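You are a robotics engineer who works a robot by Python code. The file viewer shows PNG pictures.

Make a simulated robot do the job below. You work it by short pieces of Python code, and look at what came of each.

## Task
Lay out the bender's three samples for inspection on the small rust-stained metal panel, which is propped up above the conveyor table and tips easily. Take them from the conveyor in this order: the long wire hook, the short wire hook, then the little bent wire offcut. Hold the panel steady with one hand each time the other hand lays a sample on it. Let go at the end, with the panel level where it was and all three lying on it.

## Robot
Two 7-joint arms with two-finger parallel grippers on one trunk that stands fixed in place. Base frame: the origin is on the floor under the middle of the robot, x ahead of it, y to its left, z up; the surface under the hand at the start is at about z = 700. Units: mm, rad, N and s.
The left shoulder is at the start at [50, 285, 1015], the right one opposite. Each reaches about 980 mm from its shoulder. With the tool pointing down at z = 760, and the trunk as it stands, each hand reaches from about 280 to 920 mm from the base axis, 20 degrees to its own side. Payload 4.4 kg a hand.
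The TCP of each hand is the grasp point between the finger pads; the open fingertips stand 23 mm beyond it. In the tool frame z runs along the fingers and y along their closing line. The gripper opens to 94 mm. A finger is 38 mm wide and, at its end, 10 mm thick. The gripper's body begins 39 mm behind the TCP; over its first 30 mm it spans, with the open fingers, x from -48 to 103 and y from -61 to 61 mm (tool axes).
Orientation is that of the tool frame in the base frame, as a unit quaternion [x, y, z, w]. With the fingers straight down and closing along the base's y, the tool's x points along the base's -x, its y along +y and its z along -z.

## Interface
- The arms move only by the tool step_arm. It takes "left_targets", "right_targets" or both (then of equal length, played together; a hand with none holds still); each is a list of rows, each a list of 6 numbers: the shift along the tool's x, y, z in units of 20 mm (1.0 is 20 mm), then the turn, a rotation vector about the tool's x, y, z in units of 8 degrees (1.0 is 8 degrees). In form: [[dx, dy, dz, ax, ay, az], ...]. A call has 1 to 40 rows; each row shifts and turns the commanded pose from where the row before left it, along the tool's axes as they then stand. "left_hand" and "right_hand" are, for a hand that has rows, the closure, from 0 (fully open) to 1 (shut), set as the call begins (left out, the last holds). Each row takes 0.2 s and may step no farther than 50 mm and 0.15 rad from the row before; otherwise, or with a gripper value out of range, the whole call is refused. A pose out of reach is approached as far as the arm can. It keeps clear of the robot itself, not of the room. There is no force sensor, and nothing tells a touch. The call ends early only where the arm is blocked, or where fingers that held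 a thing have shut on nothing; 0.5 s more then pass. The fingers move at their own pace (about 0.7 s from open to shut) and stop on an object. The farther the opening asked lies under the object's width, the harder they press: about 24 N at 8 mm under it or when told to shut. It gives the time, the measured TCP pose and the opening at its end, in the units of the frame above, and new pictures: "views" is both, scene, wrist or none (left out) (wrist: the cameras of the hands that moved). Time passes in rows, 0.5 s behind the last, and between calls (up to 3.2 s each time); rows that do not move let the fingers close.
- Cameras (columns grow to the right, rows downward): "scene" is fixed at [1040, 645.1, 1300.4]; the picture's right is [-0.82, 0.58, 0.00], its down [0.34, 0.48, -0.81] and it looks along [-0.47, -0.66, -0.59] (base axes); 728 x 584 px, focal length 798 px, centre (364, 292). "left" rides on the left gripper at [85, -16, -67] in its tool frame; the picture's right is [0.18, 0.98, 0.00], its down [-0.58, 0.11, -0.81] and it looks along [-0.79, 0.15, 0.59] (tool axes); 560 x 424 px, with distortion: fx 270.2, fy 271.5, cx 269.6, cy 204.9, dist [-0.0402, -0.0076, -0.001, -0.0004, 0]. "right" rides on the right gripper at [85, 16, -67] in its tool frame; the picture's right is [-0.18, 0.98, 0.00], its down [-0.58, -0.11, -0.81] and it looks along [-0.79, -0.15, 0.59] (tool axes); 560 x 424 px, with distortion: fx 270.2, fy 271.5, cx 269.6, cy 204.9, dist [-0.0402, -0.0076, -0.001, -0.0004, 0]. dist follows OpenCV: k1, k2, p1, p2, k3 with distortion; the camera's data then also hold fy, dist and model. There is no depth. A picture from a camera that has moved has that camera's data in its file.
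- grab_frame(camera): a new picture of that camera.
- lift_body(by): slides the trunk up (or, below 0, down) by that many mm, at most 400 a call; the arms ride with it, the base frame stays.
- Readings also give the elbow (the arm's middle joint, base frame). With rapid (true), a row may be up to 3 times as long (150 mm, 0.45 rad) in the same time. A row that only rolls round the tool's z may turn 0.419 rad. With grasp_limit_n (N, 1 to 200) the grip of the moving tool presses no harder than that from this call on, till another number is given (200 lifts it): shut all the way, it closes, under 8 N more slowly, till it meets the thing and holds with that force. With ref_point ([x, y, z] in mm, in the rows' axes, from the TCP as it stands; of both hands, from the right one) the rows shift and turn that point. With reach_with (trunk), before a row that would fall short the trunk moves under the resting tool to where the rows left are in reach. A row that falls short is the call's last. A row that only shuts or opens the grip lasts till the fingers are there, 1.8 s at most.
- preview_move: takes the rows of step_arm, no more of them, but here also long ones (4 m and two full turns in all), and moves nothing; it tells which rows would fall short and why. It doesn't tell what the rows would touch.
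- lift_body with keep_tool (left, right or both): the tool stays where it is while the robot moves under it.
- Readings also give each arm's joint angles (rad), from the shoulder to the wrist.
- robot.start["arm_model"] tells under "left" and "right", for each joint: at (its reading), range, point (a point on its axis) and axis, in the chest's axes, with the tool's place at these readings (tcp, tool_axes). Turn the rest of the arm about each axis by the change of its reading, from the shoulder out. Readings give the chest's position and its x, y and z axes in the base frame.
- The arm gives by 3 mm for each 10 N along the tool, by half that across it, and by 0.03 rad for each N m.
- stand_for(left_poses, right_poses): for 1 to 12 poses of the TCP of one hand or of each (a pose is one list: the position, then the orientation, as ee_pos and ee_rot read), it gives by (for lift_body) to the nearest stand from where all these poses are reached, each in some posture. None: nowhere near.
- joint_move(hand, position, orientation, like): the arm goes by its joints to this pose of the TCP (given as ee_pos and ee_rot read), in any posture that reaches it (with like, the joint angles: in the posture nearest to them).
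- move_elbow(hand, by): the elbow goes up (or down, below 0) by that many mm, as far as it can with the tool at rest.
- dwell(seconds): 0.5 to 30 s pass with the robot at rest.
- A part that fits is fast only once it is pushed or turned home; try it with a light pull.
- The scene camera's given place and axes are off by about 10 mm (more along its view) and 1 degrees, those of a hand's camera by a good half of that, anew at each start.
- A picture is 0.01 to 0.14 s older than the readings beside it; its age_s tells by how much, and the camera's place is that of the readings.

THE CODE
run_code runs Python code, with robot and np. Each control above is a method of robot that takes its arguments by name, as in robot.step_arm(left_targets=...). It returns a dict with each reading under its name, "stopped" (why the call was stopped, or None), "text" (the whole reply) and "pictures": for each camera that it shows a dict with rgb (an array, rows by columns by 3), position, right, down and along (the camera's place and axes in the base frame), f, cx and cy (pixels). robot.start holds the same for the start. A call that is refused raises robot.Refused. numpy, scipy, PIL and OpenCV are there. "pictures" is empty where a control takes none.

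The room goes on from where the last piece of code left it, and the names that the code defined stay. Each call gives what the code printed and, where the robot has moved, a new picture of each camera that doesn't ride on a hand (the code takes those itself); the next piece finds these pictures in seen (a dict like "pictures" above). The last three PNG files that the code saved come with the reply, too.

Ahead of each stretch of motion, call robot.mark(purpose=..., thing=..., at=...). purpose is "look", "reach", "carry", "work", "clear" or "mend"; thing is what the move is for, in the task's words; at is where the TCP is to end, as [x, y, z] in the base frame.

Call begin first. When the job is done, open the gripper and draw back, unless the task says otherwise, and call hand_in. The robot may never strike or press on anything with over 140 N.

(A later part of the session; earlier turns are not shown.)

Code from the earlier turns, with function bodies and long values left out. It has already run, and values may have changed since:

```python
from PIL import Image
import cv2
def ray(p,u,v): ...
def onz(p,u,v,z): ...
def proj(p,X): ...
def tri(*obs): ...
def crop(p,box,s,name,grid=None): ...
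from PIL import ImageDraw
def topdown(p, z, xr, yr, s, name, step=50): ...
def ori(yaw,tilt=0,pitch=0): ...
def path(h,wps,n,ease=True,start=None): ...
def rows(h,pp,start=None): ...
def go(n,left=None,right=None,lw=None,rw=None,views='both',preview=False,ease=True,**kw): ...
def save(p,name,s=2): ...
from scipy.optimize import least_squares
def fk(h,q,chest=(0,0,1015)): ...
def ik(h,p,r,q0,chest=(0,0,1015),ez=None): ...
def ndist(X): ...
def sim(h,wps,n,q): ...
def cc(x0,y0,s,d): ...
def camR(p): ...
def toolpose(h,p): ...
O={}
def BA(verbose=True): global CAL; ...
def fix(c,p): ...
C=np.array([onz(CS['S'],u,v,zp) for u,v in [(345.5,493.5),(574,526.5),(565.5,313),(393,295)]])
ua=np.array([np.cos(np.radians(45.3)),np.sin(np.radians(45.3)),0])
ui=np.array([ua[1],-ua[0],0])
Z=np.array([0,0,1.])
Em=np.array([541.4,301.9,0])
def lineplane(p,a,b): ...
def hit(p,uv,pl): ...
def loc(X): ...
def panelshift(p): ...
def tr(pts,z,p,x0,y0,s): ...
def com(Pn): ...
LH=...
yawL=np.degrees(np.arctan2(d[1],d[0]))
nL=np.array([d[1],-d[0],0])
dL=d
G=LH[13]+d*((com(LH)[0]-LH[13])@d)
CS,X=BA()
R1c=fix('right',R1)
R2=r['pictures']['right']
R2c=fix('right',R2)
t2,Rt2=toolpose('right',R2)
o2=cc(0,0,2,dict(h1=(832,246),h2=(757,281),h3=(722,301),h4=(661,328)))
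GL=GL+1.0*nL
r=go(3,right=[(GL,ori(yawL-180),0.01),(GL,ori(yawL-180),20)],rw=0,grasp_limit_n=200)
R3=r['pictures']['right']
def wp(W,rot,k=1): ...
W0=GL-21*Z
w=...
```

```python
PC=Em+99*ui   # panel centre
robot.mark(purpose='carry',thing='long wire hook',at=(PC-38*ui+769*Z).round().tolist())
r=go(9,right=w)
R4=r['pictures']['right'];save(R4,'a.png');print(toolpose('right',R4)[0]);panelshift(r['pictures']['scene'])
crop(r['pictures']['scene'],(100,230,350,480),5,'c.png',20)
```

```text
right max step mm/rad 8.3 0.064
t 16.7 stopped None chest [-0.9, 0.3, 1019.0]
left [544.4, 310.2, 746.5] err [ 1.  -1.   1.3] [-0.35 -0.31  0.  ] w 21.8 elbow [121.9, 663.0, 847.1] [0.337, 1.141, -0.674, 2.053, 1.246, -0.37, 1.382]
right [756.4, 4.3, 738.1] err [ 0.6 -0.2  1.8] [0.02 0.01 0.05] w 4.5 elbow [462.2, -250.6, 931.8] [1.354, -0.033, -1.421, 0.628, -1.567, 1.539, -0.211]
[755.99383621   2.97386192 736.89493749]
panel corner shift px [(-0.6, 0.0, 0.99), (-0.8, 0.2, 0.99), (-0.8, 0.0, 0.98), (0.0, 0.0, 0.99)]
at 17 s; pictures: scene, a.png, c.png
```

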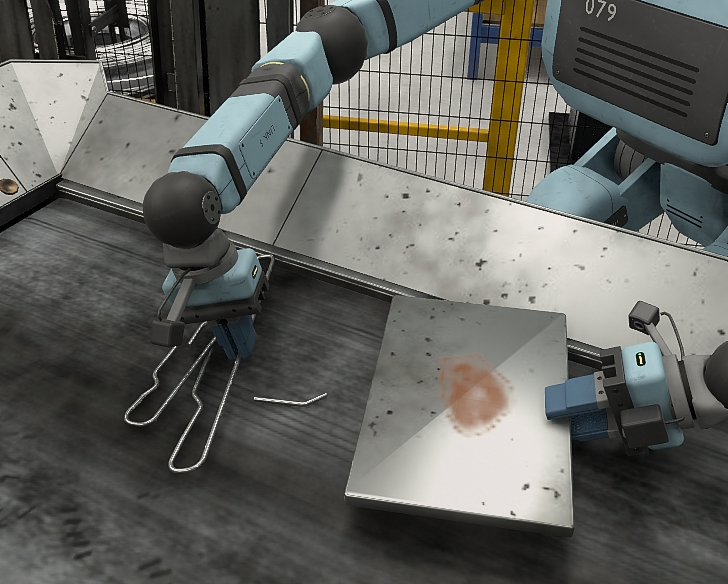

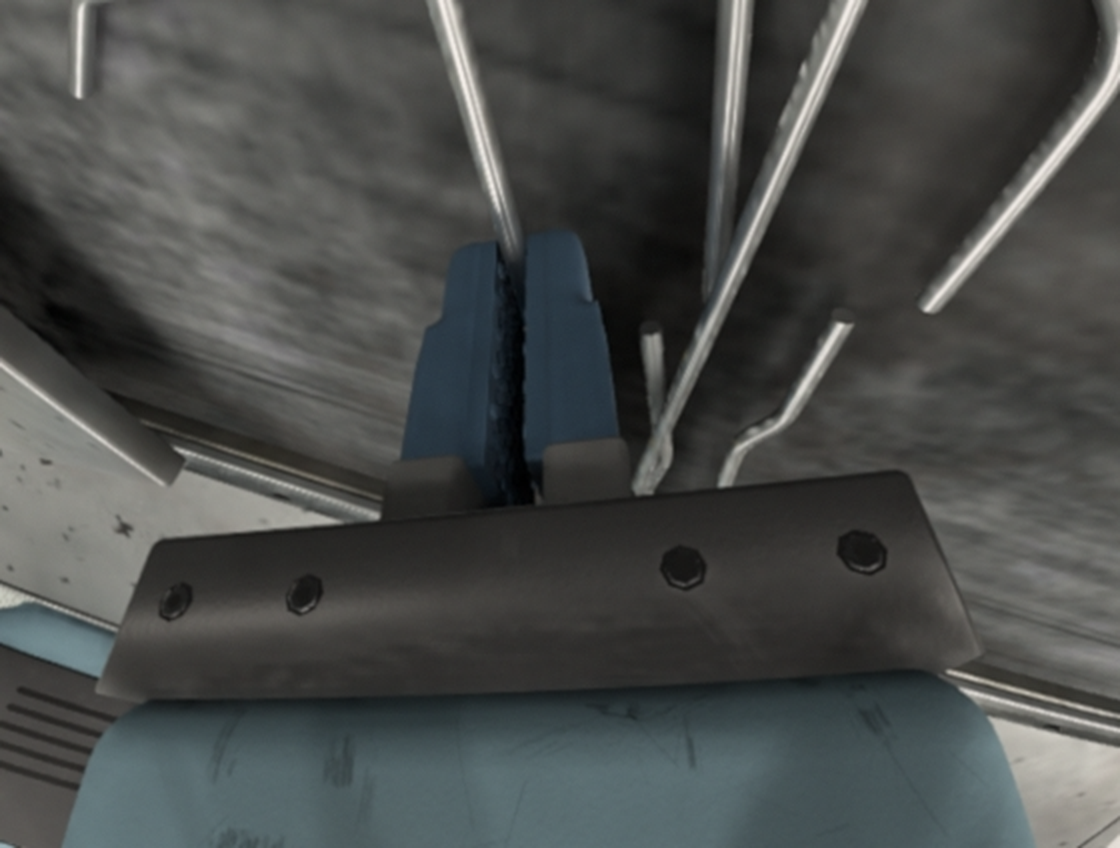

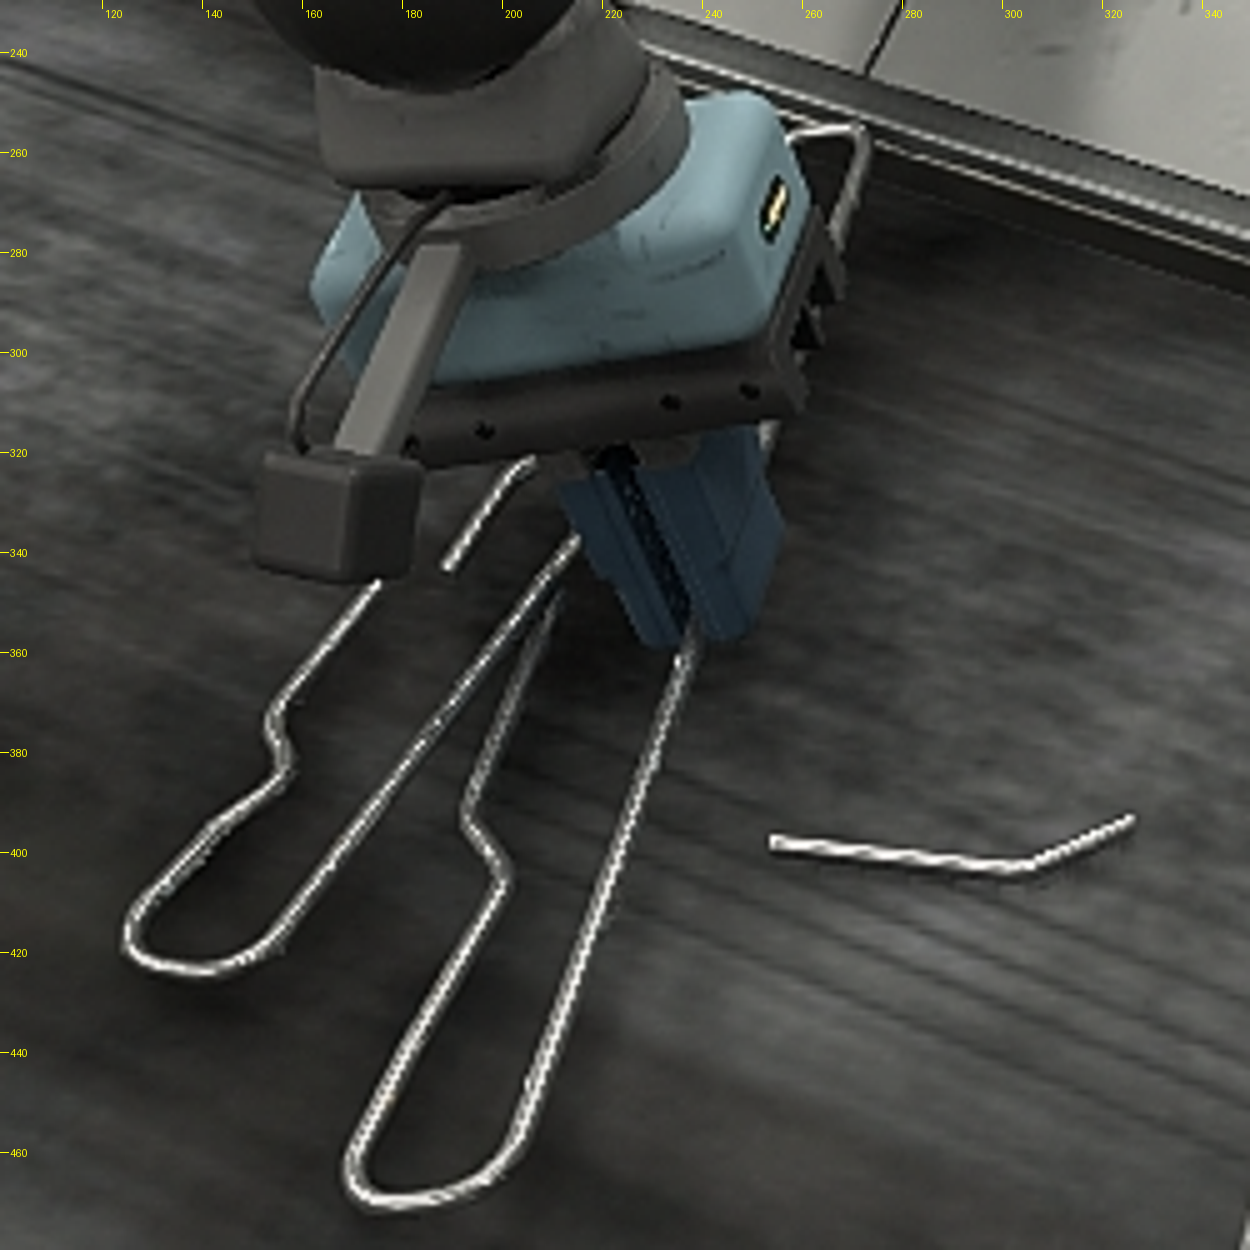

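```python
R4c=fix('right',R4);t4,Rt4=toolpose('right',R4);S4=fix('scene',r['pictures']['scene'])
a=cc(100,230,5,dict(h1=(378,582),h2=(447,570)));b=cc(0,0,2,dict(h1=(928,308),h2=(843,316)))
for k in a: print(k,tri((S4,*a[k]),(R4c,*b[k])))
W1=W0-40*nL+14*dL+14*Z
w=[wp(W1-3*nL+26*Z,ori(yawL-180,22,6))]
go(6,right=w,preview=True)
r=go(6,right=w)
R5=r['pictures']['right'];save(R5,'a.png');panelshift(r['pictures']['scene'])
crop(r['pictures']['scene'],(100,210,350,460),5,'c.png',20)
```

```text
h1 (array([806. , -60.1, 694.8]), [0.3, 0.3])
h2 (array([796.4, -39.7, 708.2]), [0.0, 0.0])
right max step mm/rad 5.4 0.035
every row is in reach
right max step mm/rad 5.4 0.035
t 18.3 stopped None chest [-0.9, 0.4, 1019.0]
left [544.4, 310.2, 746.5] err [ 1.  -1.   1.3] [-0.35 -0.31  0.  ] w 21.8 elbow [121.9, 663.0, 847.1] [0.337, 1.141, -0.674, 2.053, 1.246, -0.37, 1.382]
right [753.0, 3.1, 761.9] err [-0.9 -0.1  0.5] [-0.16 -0.12  0.23] w 4.5 elbow [462.6, -276.3, 930.6] [1.344, 0.031, -1.339, 0.712, -1.492, 1.515, -0.194]
panel corner shift px [(-0.6, 0.0, 0.99), (-0.8, 0.2, 0.99), (-0.8, 0.2, 0.97), (0.0, 0.0, 0.99)]
at 18 s; pictures: scene, a.png, c.png
```

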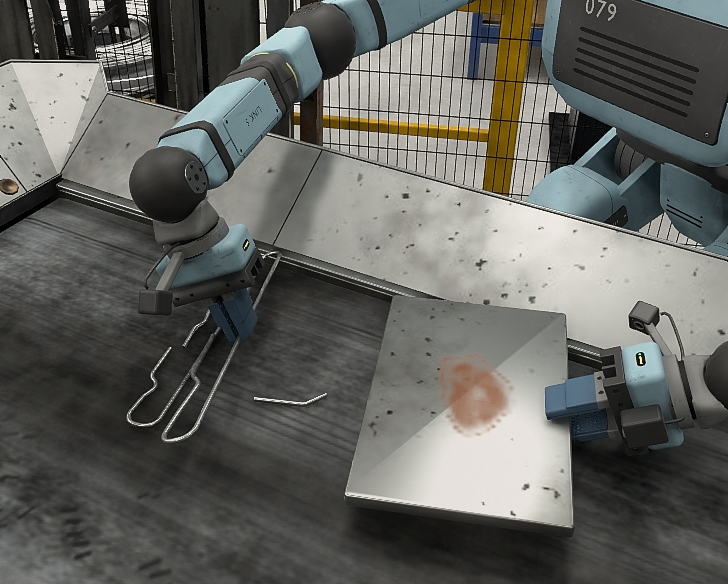

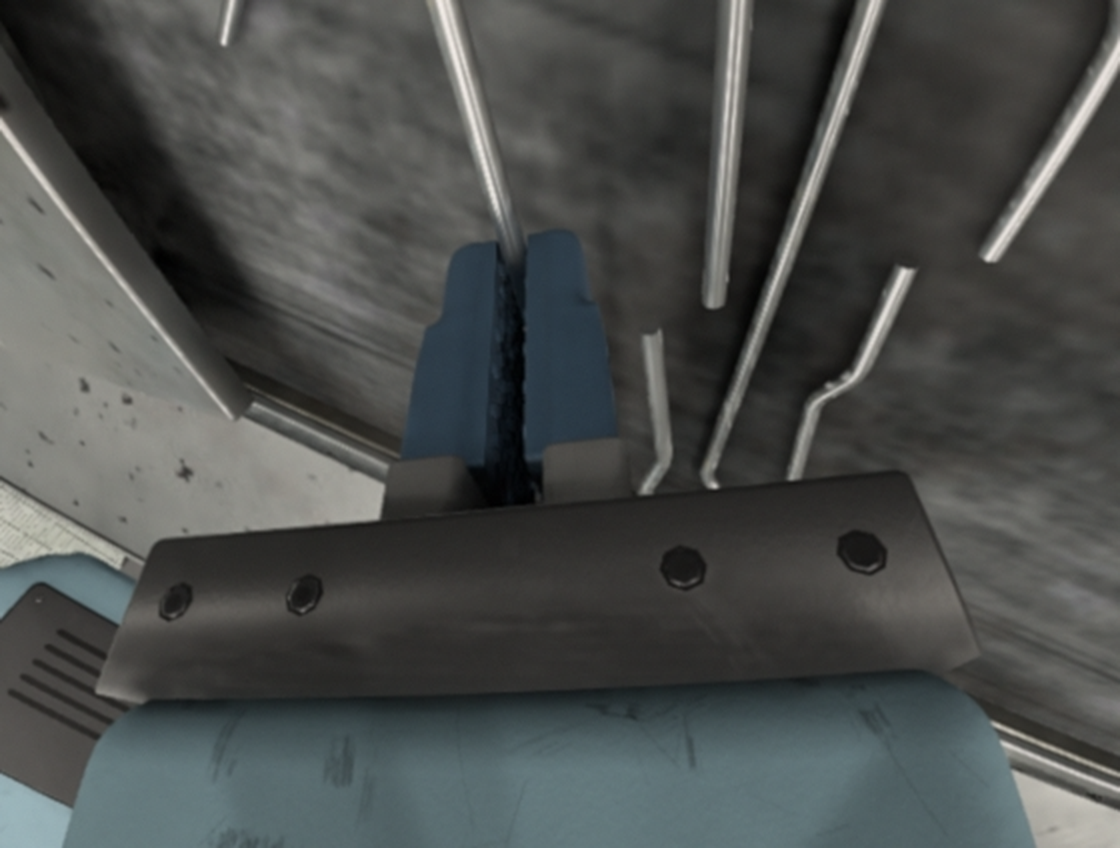

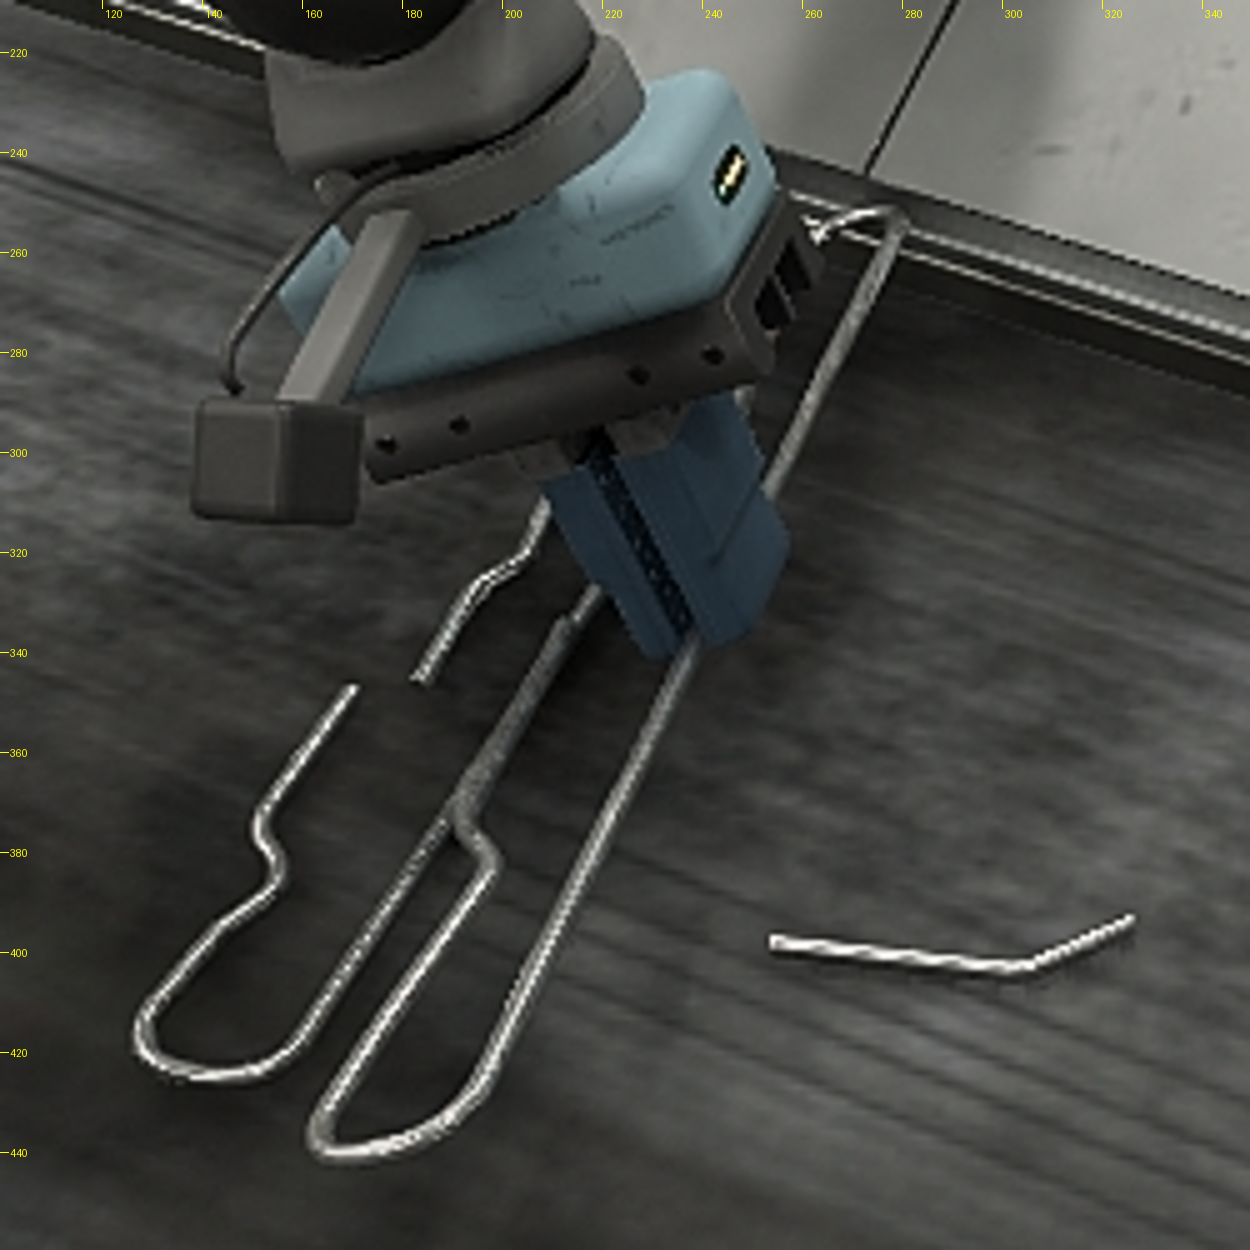

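```python
R5c=fix('right',R5)
Q,e=tri((CS['S'],480.5,263.5),(R5c,91.7,235.7),(R4c,61.7,263.2),(R1c,13,279.7));print(Q,e)
a=onz(CS['S'],56.5,184,714);b=onz(CS['S'],620,358,714); dr=(b-a)/np.linalg.norm(b-a); nr=np.array([dr[1],-dr[0],0]); rail0=a
for k in ('spot','spot2','spot3','spot4','sp5'): print(k,round((X[k]-rail0)@nr),X[k][2].round())
print('cross',(Q-rail0)@nr,Q[2])
LHl=np.c_[(LH-G)@dL,(LH-G)@nL]
for lat in (-37,-30):
    Pn=PC+lat*ui+LHl[:,:1]*ua+LHl[:,1:]*ui;print(lat,((Pn-rail0)@nr).min())
print('panel corner',(C[2]-rail0)@nr)
C=np.array([onz(CS['S'],u,v,745.7) for u,v in [(345.5,493.5),(574,526.5),(565.5,313),(393,295)]]);print([loc(c) for c in C],loc(C.mean(0)),PC)
```

```text
[453.7  70.3 749.2] [1.1, 1.5, 1.1, 1.7]
spot -95 763.0
spot2 -88 759.0
spot3 -56 743.0
spot4 -62 747.0
sp5 -37 734.0
cross -53.73806381809077 749.2
-37 -22.640531495521028
-30 -20.49966666408235
panel corner -10.01807969262506
[array([147. , 196.8, 745.7]), array([1.478e+02, 6.000e-01, 7.457e+02]), array([-1.473e+02, -4.000e-01,  7.457e+02]), array([-146.8,  197.1,  745.7])] [2.000e-01 9.860e+01 7.457e+02] [611.76914791 232.26392442   0.        ]
at 18 s; pictures: none, as the robot has not moved
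```

```python
PC=Em+98.6*ui;yawP=45.3-180
T1=PC-43*ui+769.3*Z
w=[(PC+150*ui-30*ua+803*Z,ori(yawL-181,9,2)),(T1+18*ui+27*Z,ori(yawP)),(T1+9*Z,ori(yawP),1.5),(T1,ori(yawP),3)]
go(17,right=w,preview=True)
```

```text
right max step mm/rad 32.5 0.049
every row is in reach
at 18 s; pictures: scene
```

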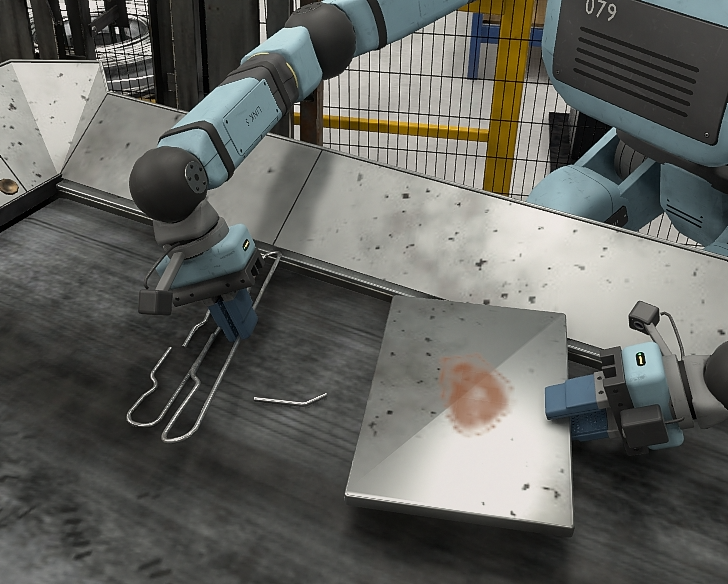

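```python
robot.mark(purpose='carry',thing='long wire hook',at=T1.round().tolist())
r=go(20,right=w)
R6=r['pictures']['right'];save(R6,'a.png');panelshift(r['pictures']['scene']);print(toolpose('right',R6)[0])
L5=robot.grab_frame(camera='left')['pictures']['left'];save(L5,'b.png')
crop(r['pictures']['scene'],(330,250,680,570),3,'c.png',20)
```

```text
right max step mm/rad 27.5 0.042
t 22.6 stopped None chest [-1.0, 0.3, 1019.1]
left [544.4, 310.2, 746.5] err [ 1.  -1.   1.3] [-0.35 -0.31  0.  ] w 21.8 elbow [121.9, 663.0, 847.1] [0.337, 1.14, -0.674, 2.053, 1.246, -0.37, 1.382]
right [581.6, 263.0, 769.6] err [0.7 0.2 0.3] [0.17 0.19 0.35] w 4.5 elbow [425.2, -104.1, 960.5] [1.414, -0.398, -1.58, 0.815, -1.71, 1.51, 0.421]
panel corner shift px [(-0.8, 0.0, 0.98), (-0.8, 0.2, 0.98), (13.0, 15.0, 0.69), (-0.2, 0.0, 0.98)]
[579.73363057 262.47882056 770.22123566]
at 23 s; pictures: scene, a.png, b.png, c.png
```

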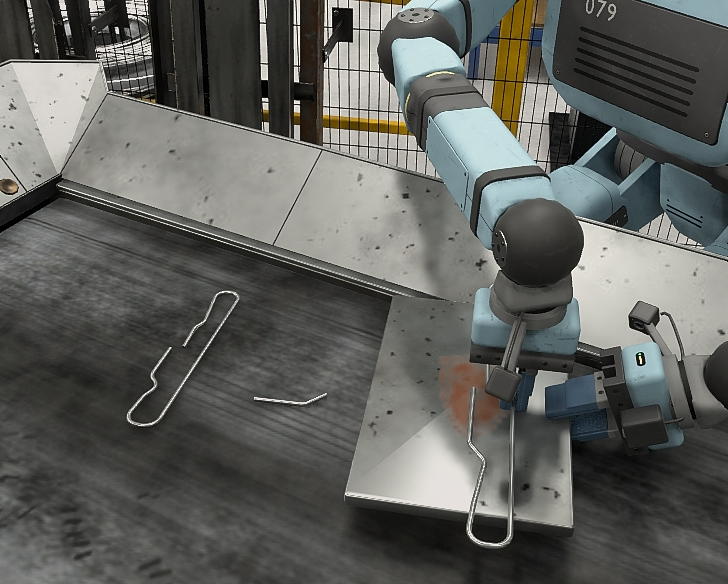

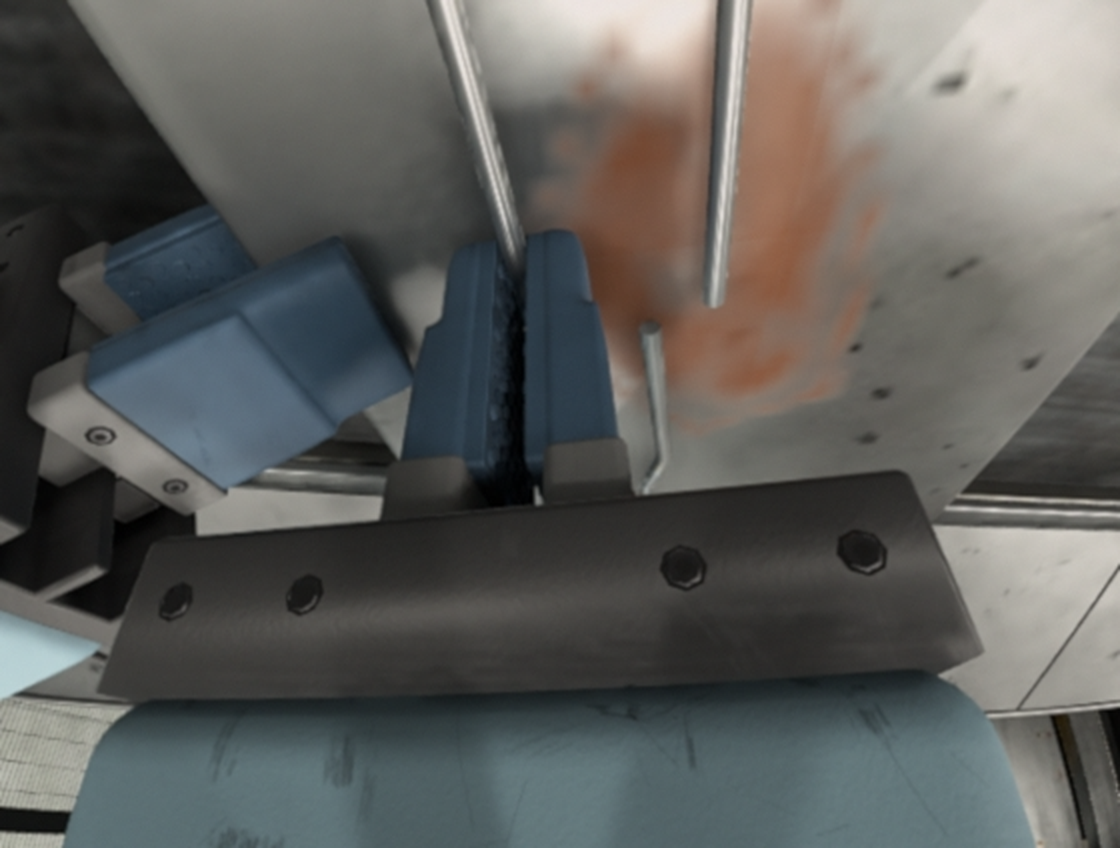

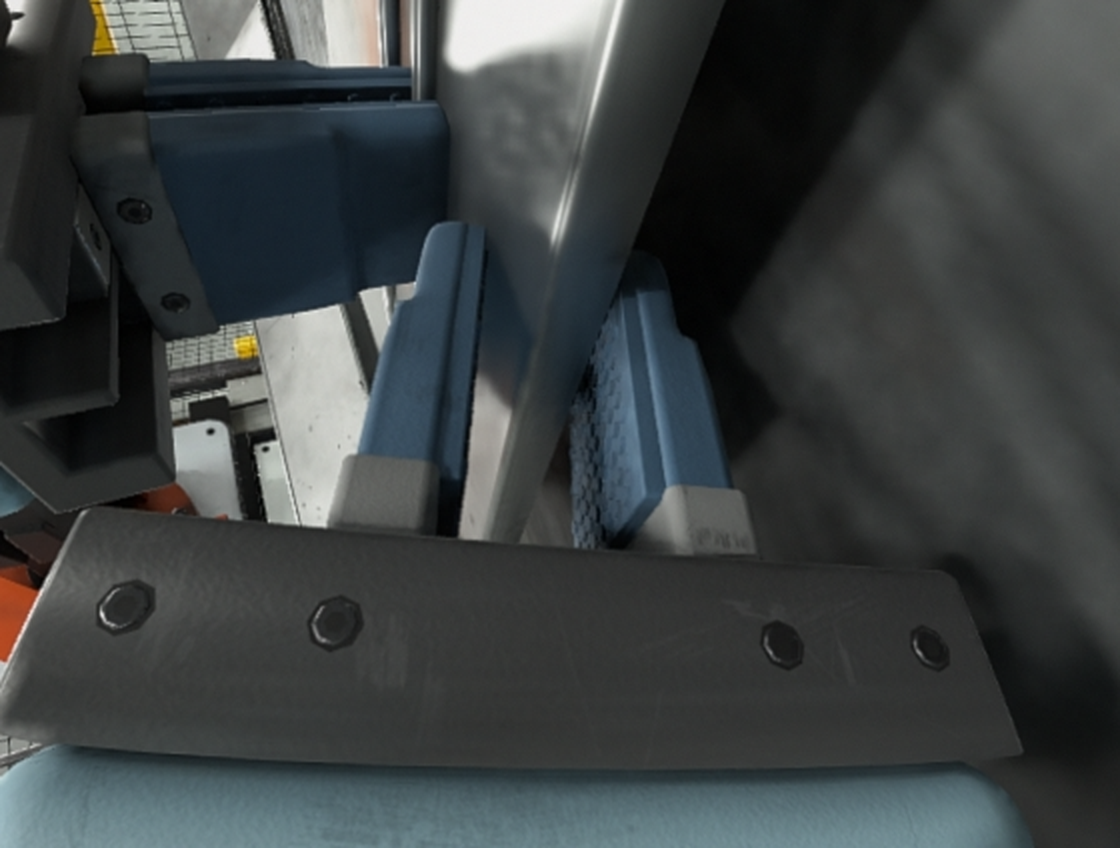

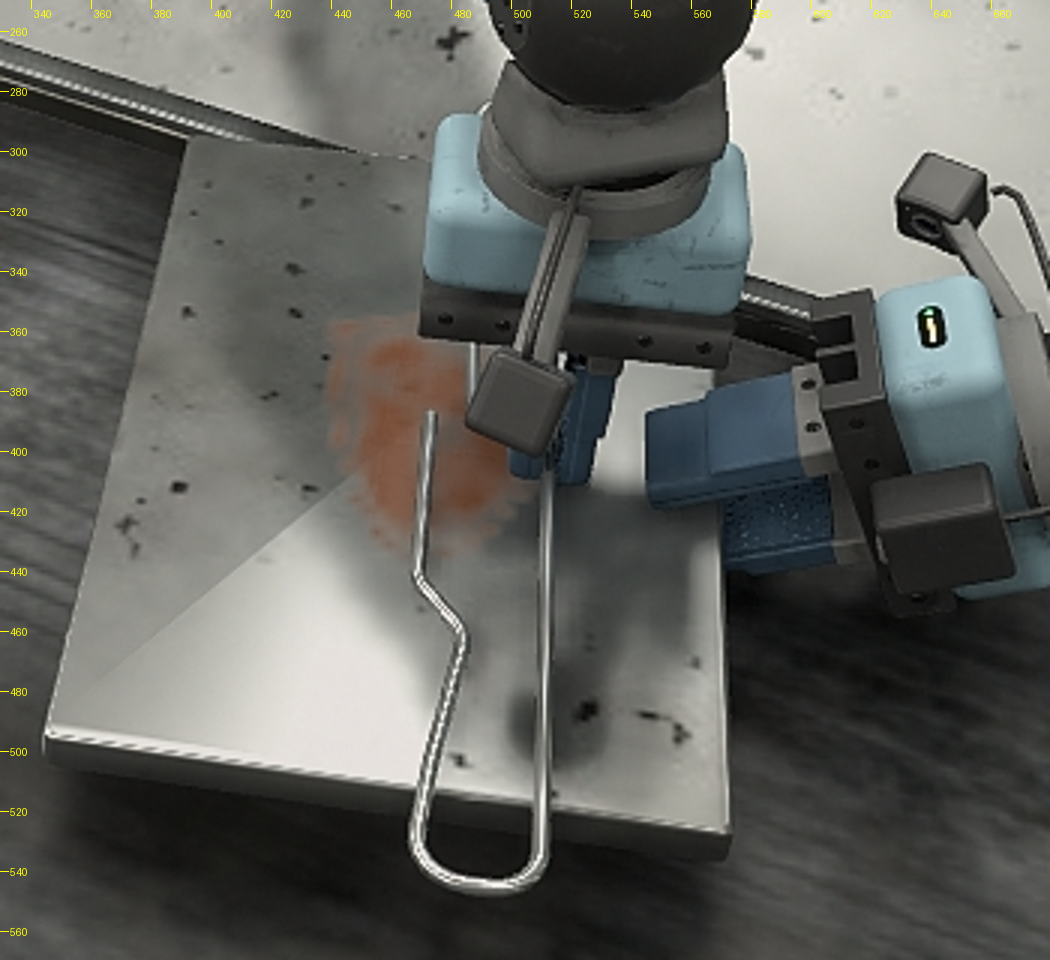

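```python
R6c=fix('right',R6);t6,Rt6=toolpose('right',R6)
ob=cc(0,0,2,dict(G=(951,82),I=(855,347),J=(881,393),K=(868,438),M=(1031,363)))
s=least_squares(lambda d:(proj(dict(R6c,position=R6c['position']+d),[X[k] for k in ob])-np.array(list(ob.values()))).ravel(),np.zeros(3));print(t6+s.x,s.fun.round(1))
S6=fix('scene',r['pictures']['scene'])
crop(S6,(110,275,260,435),8,'a.png',20)
```

```text
[581.85797355 264.72509548 771.30994968] [-0.9 -0.2  0.2 -0.1  0.5  0.   0.9  0.3  0.1  0.2]
at 23 s; pictures: a.png
```

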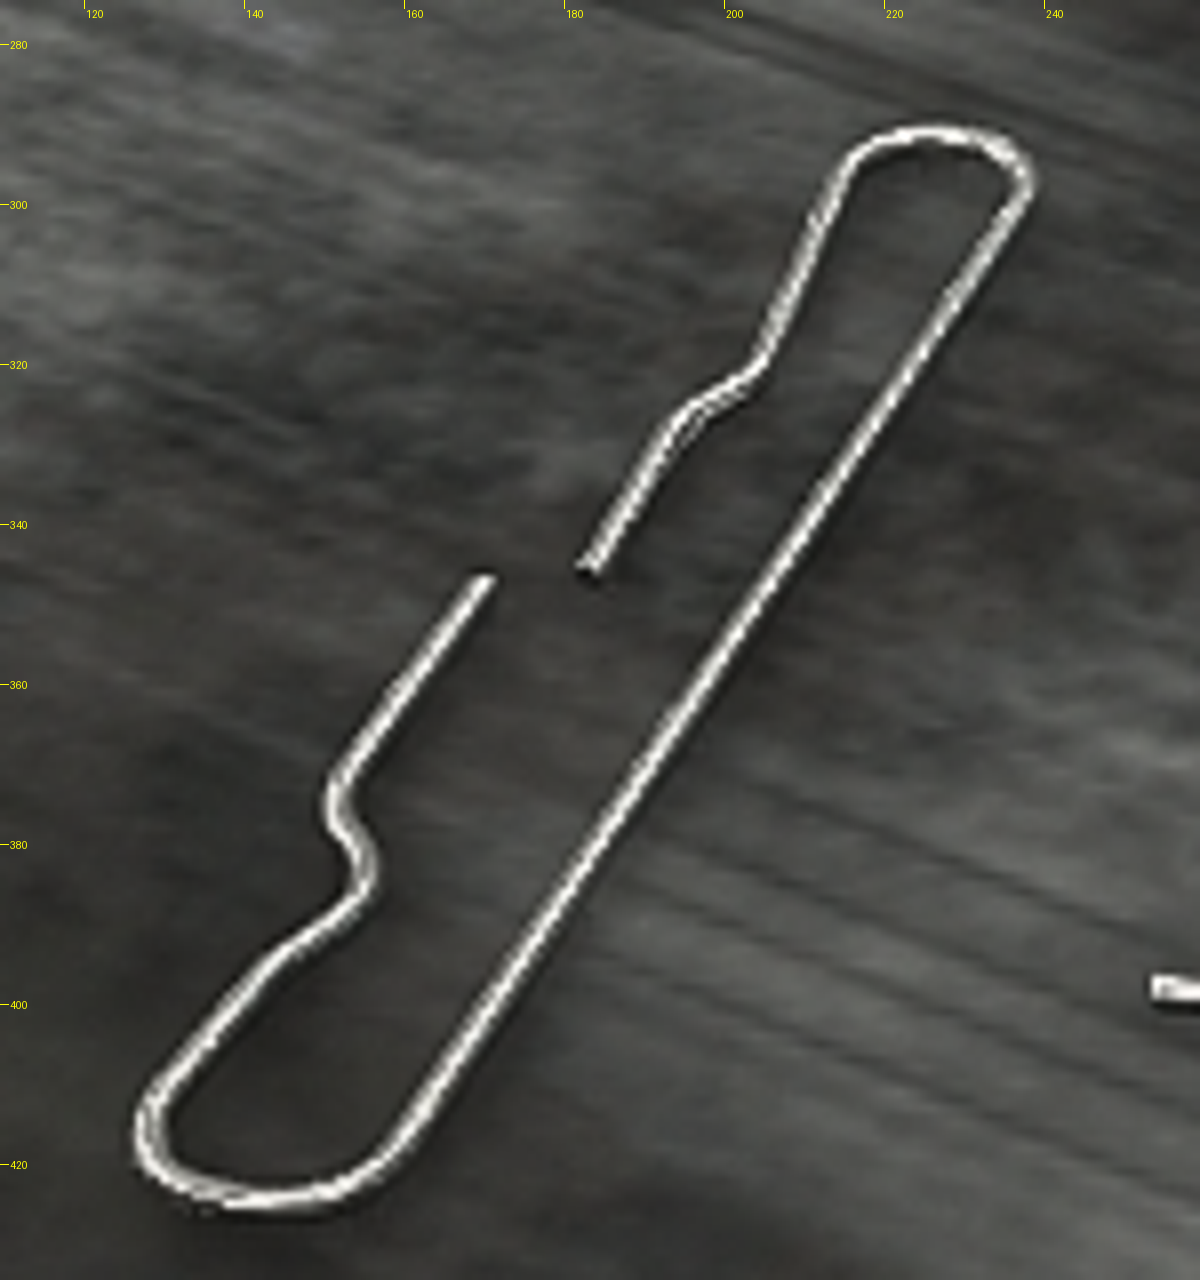

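```python
SH=tr([(487,578),(340,785),(337,815),(362,860),(360,895),(270,965),(155,1100),(150,1150),(185,1187),(250,1200),(335,1188),(400,1145),(740,630),(1026,192),(1015,158),(975,140),(925,133),(880,143),(850,168),(762,365),(685,415),(588,572)],702,CS['S'],110,275,8)
d=SH[11]-SH[13];dS=d/np.linalg.norm(d);yawS=np.degrees(np.arctan2(dS[1],dS[0]));nS=np.array([dS[1],-dS[0],0])
GS=SH[12]+dS*((com(SH)[0]-SH[12])@dS);print(yawS,GS,(com(SH)[0]-GS)@nS,np.c_[(SH-GS)@dS,(SH-GS)@nS].round().tolist())
T1=T1-1.5*Z
r=go(1,right=[(T1,ori(yawP))],views='none')
robot.mark(purpose='clear',thing='long wire hook',at=(T1+25*Z).round().tolist())
r=go(1,right=[],rw=15)
save(r['pictures']['right'],'a.png');panelshift(r['pictures']['scene'])
```

```text
40.04306971963396 [790.4521758  -21.23314581 702.        ] 15.893572756694045 [[-3.0, 40.0], [43.0, 40.0], [49.0, 38.0], [56.0, 30.0], [62.0, 27.0], [78.0, 32.0], [105.0, 35.0], [113.0, 31.0], [118.0, 24.0], [118.0, 14.0], [113.0, 5.0], [104.0, 0.0], [-2.0, -0.0], [-109.0, 0.0], [-117.0, 5.0], [-120.0, 13.0], [-120.0, 22.0], [-115.0, 27.0], [-108.0, 29.0], [-59.0, 22.0], [-45.0, 28.0], [-8.0, 27.0]]
right max step mm/rad 1.5 0.0
t 22.9 stopped None chest [-1.1, 0.3, 1019.1]
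left [544.4, 310.2, 746.5] err [ 1.  -1.   1.3] [-0.35 -0.31  0.  ] w 21.8 elbow [127.0, 662.2, 850.8] [0.337, 1.14, -0.674, 2.053, 1.246, -0.37, 1.382]
right [581.5, 262.9, 769.6] err [0.6 0.1 1.8] [0.06 0.15 0.35] w 4.5 elbow [425.2, -104.1, 960.5] [1.412, -0.398, -1.58, 0.815, -1.71, 1.51, 0.421]
right max step mm/rad 0.0 0.0
t 23.7 stopped None chest [-1.2, 0.2, 1019.0]
left [544.4, 310.3, 746.5] err [ 1.  -0.9  1.3] [-0.34 -0.35  0.15] w 21.8 elbow [126.7, 661.7, 846.6] [0.337, 1.14, -0.674, 2.053, 1.244, -0.372, 1.384]
right [581.2, 262.9, 769.5] err [0.3 0.1 1.7] [-0.09  0.21 -0.12] w 15.5 elbow [425.7, -105.3, 958.2] [1.412, -0.398, -1.58, 0.813, -1.71, 1.511, 0.429]
panel corner shift px [(-0.8, 0.0, 0.98), (-0.8, 0.4, 0.98), (13.2, 15.0, 0.69), (-0.2, 0.0, 0.98)]
at 24 s; pictures: scene, a.png
```

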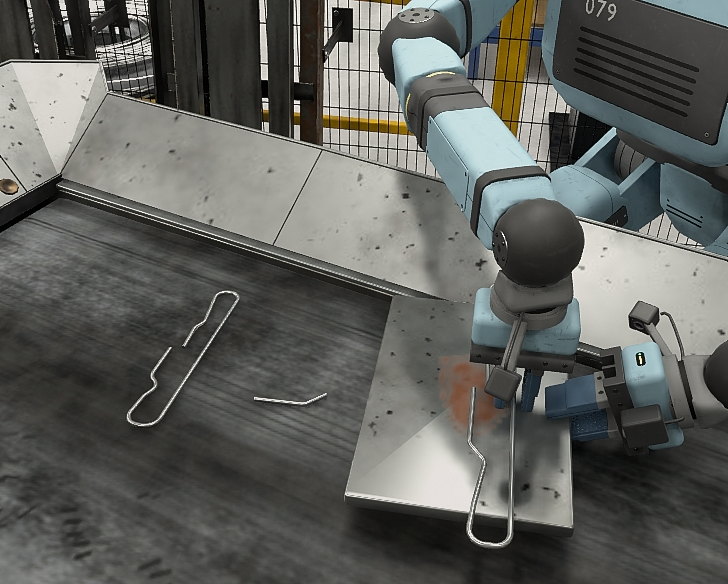

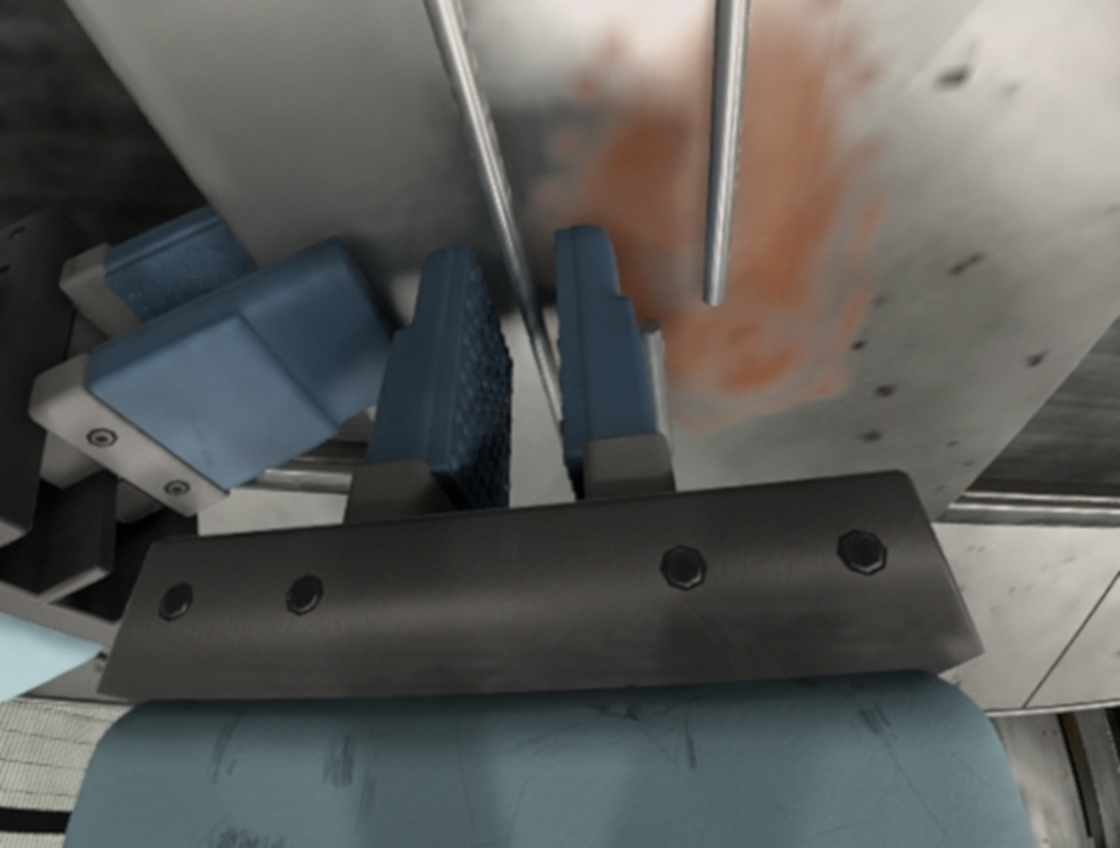

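```python
G2=GS+0.5*nS;G2[2]=722.8
w=[(T1+20*Z,ori(yawP),2),(T1+45*ui+34*Z,ori(yawP)),(PC+150*ui-25*ua+795*Z,ori(yawP-3)),(G2-6*nS+36*Z,ori(yawS-180)),(G2+14*Z,ori(yawS-180),1.5),(G2,ori(yawS-180),2.5)]
robot.mark(purpose='reach',thing='short wire hook',at=G2.round().tolist())
r=go(20,right=w)
R7=r['pictures']['right'];save(R7,'a.png');panelshift(r['pictures']['scene']);print(toolpose('right',R7)[0])
R7c=fix('right',R7);t7,Rt7=toolpose('right',R7)
```

```text
right max step mm/rad 36.4 0.011
t 28.0 stopped None chest [0.1, 0.3, 1015.2]
left [544.4, 310.3, 746.5] err [ 1.  -0.9  1.3] [-0.48 -0.26 -0.08] w 21.8 elbow [124.6, 662.7, 845.3] [0.34, 1.143, -0.67, 2.058, 1.244, -0.377, 1.389]
right [790.7, -22.5, 722.6] err [-0.1 -0.9 -0.2] [ 0.12 -0.32 -0.06] w 15.4 elbow [463.3, -246.4, 940.7] [1.391, -0.047, -1.553, 0.593, -1.695, 1.433, -0.051]
panel corner shift px [(-0.8, 0.0, 0.99), (-0.8, 0.2, 0.98), (-0.8, 0.2, 0.97), (0.0, 0.0, 0.99)]
[790.14913163 -22.82567365 722.67667684]
at 28 s; pictures: scene, a.png
```

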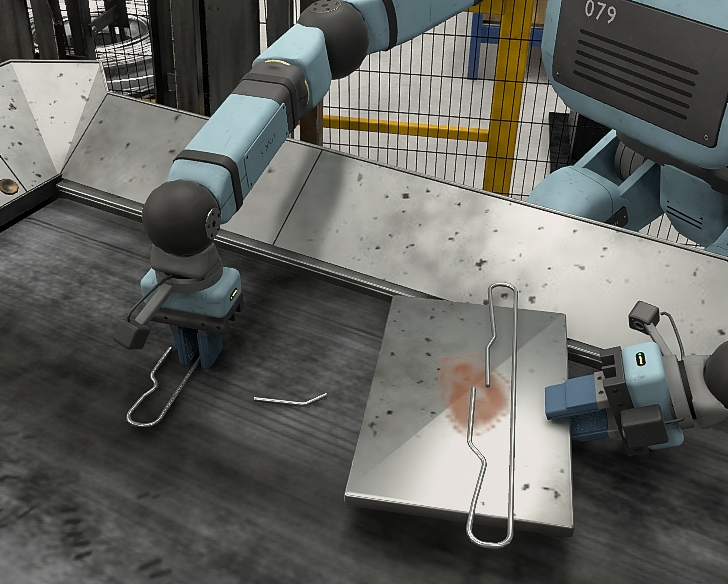

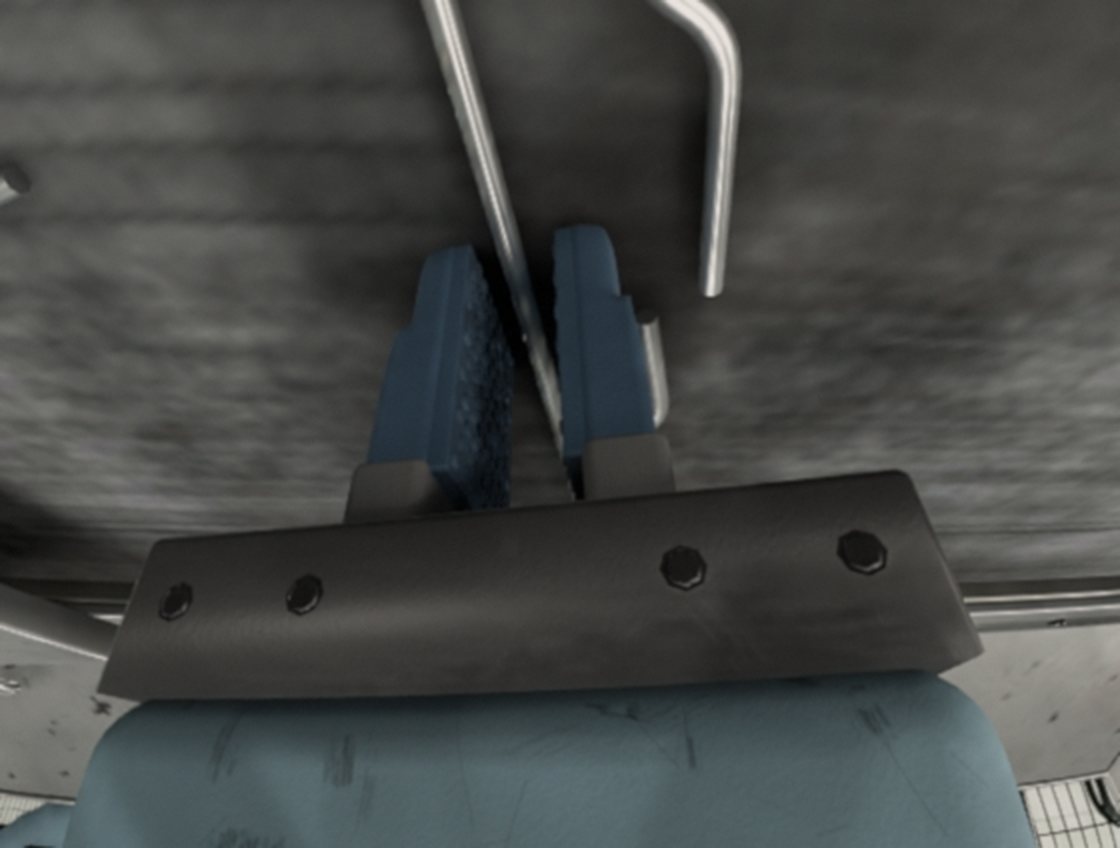

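```python
r=go(1,right=[],rw=0)
S7=fix('scene',r['pictures']['scene']);save(r['pictures']['right'],'a.png')
def panelview(p,name,z=747.8,s=3):
    A,B=np.meshgrid(np.arange(210,-210,-1/s),np.arange(-130,130,1/s),indexing='ij')
    uv=proj(p,PC+z*Z+A.reshape(-1,1)*ua+B.reshape(-1,1)*ui).astype(np.float32)
    im=Image.fromarray(cv2.remap(p['rgb'],uv[:,0].reshape(A.shape),uv[:,1].reshape(A.shape),cv2.INTER_CUBIC));d=ImageDraw.Draw(im)
    for a in range(-200,201,50):
        d.text((2,(210-a)*s),str(a),fill=(0,255,255))
        for b in range(-100,101,20):
            U,Vv=(b+130)*s,(210-a)*s;d.line([(U-2,Vv),(U+2,Vv)],fill=(0,90,255));d.line([(U,Vv-2),(U,Vv+2)],fill=(0,90,255))
    for b in range(-100,101,20): d.text(((b+130)*s-6,2),str(b),fill=(0,255,255))
    im.save(name)
panelview(S7,'b.png')
```

```text
right max step mm/rad 0.0 0.0
t 28.7 stopped None chest [0.0, 0.4, 1015.2]
left [544.4, 310.3, 746.5] err [ 1.  -0.9  1.3] [-0.48 -0.26 -0.08] w 21.8 elbow [124.6, 662.7, 845.3] [0.34, 1.143, -0.67, 2.058, 1.244, -0.377, 1.389]
right [790.7, -22.1, 722.6] err [-0.1 -0.5 -0.2] [ 0.19 -0.18 -0.06] w 4.3 elbow [461.7, -245.1, 941.9] [1.391, -0.047, -1.553, 0.592, -1.695, 1.433, -0.052]
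at 29 s; pictures: scene, a.png, b.png
```

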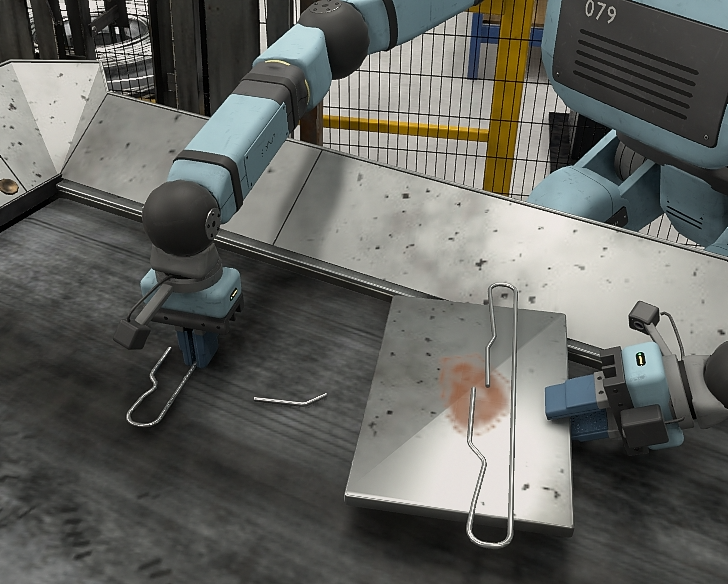

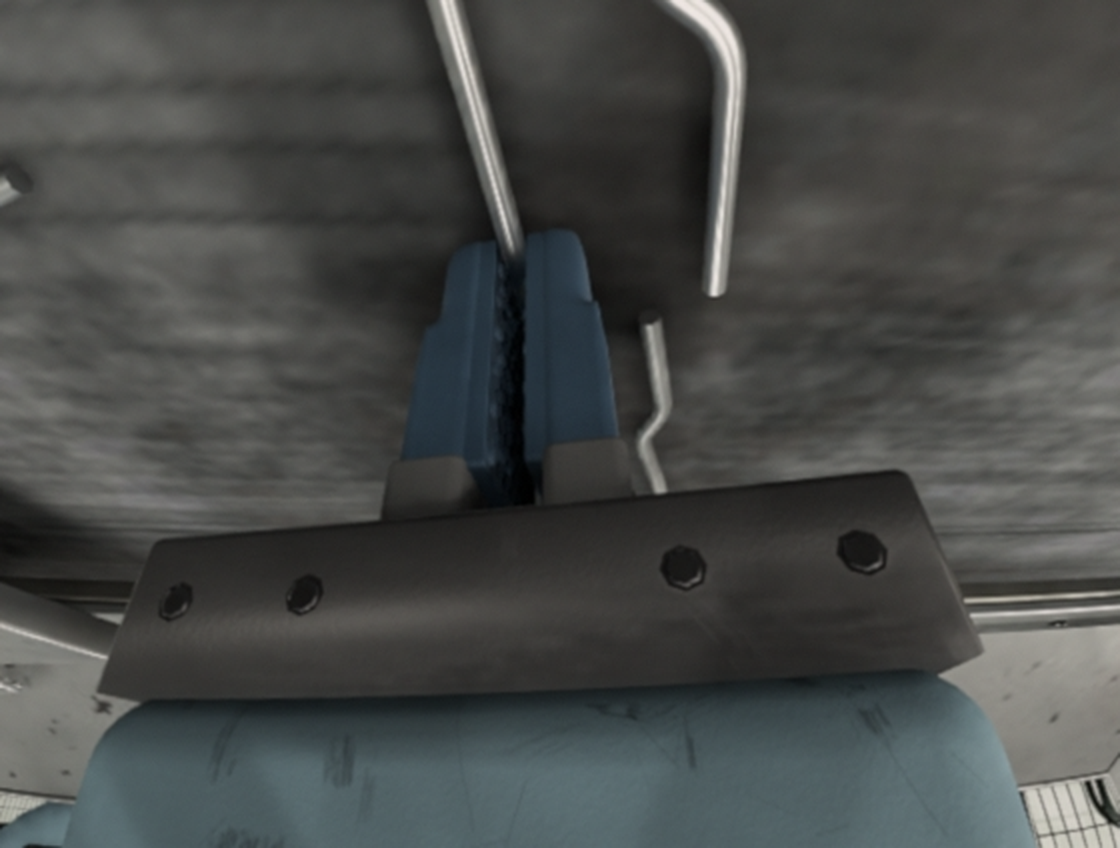

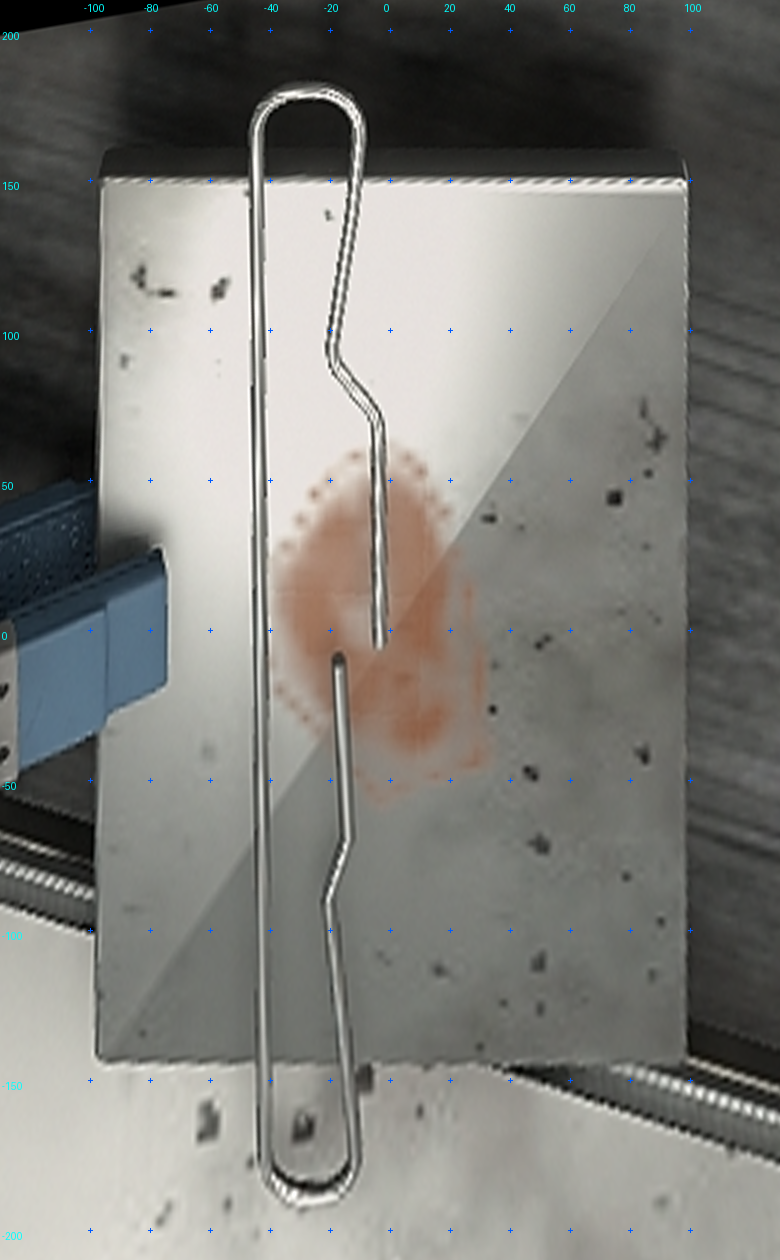

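```python
T2=PC+19.5*ui+9*ua+768.6*Z
w=[(G2+18*Z,ori(yawS-180),2),(PC+175*ui-20*ua+796*Z,ori(yawP-2)),(T2+22*ui+26*Z,ori(yawP)),(T2+9*Z,ori(yawP),1.5),(T2,ori(yawP),3)]
robot.mark(purpose='carry',thing='short wire hook',at=T2.round().tolist())
r=go(20,right=w)
R8=r['pictures']['right'];save(R8,'a.png');panelshift(r['pictures']['scene']);print(toolpose('right',R8)[0])
L6=robot.grab_frame(camera='left')['pictures']['left'];save(L6,'b.png')
crop(r['pictures']['scene'],(245,380,335,415),12,'c.png',10)
```

```text
right max step mm/rad 31.4 0.01
t 32.8 stopped None chest [0.1, 0.3, 1015.3]
left [544.5, 310.3, 746.5] err [ 1.1 -0.9  1.3] [-0.48 -0.26 -0.08] w 21.8 elbow [124.6, 662.7, 845.3] [0.34, 1.143, -0.67, 2.058, 1.246, -0.377, 1.389]
right [631.9, 223.8, 769.7] err [ 0.2 -1.4  1.1] [-0.11 -0.04  0.09] w 4.3 elbow [431.6, -122.3, 960.3] [1.431, -0.354, -1.578, 0.742, -1.691, 1.504, 0.309]
panel corner shift px [(-0.8, 0.0, 0.99), (-0.8, 0.2, 0.98), (-0.8, 0.2, 0.97), (-0.2, 0.0, 0.98)]
[631.91100143 225.86034094 768.95261524]
at 33 s; pictures: scene, a.png, b.png, c.png
```

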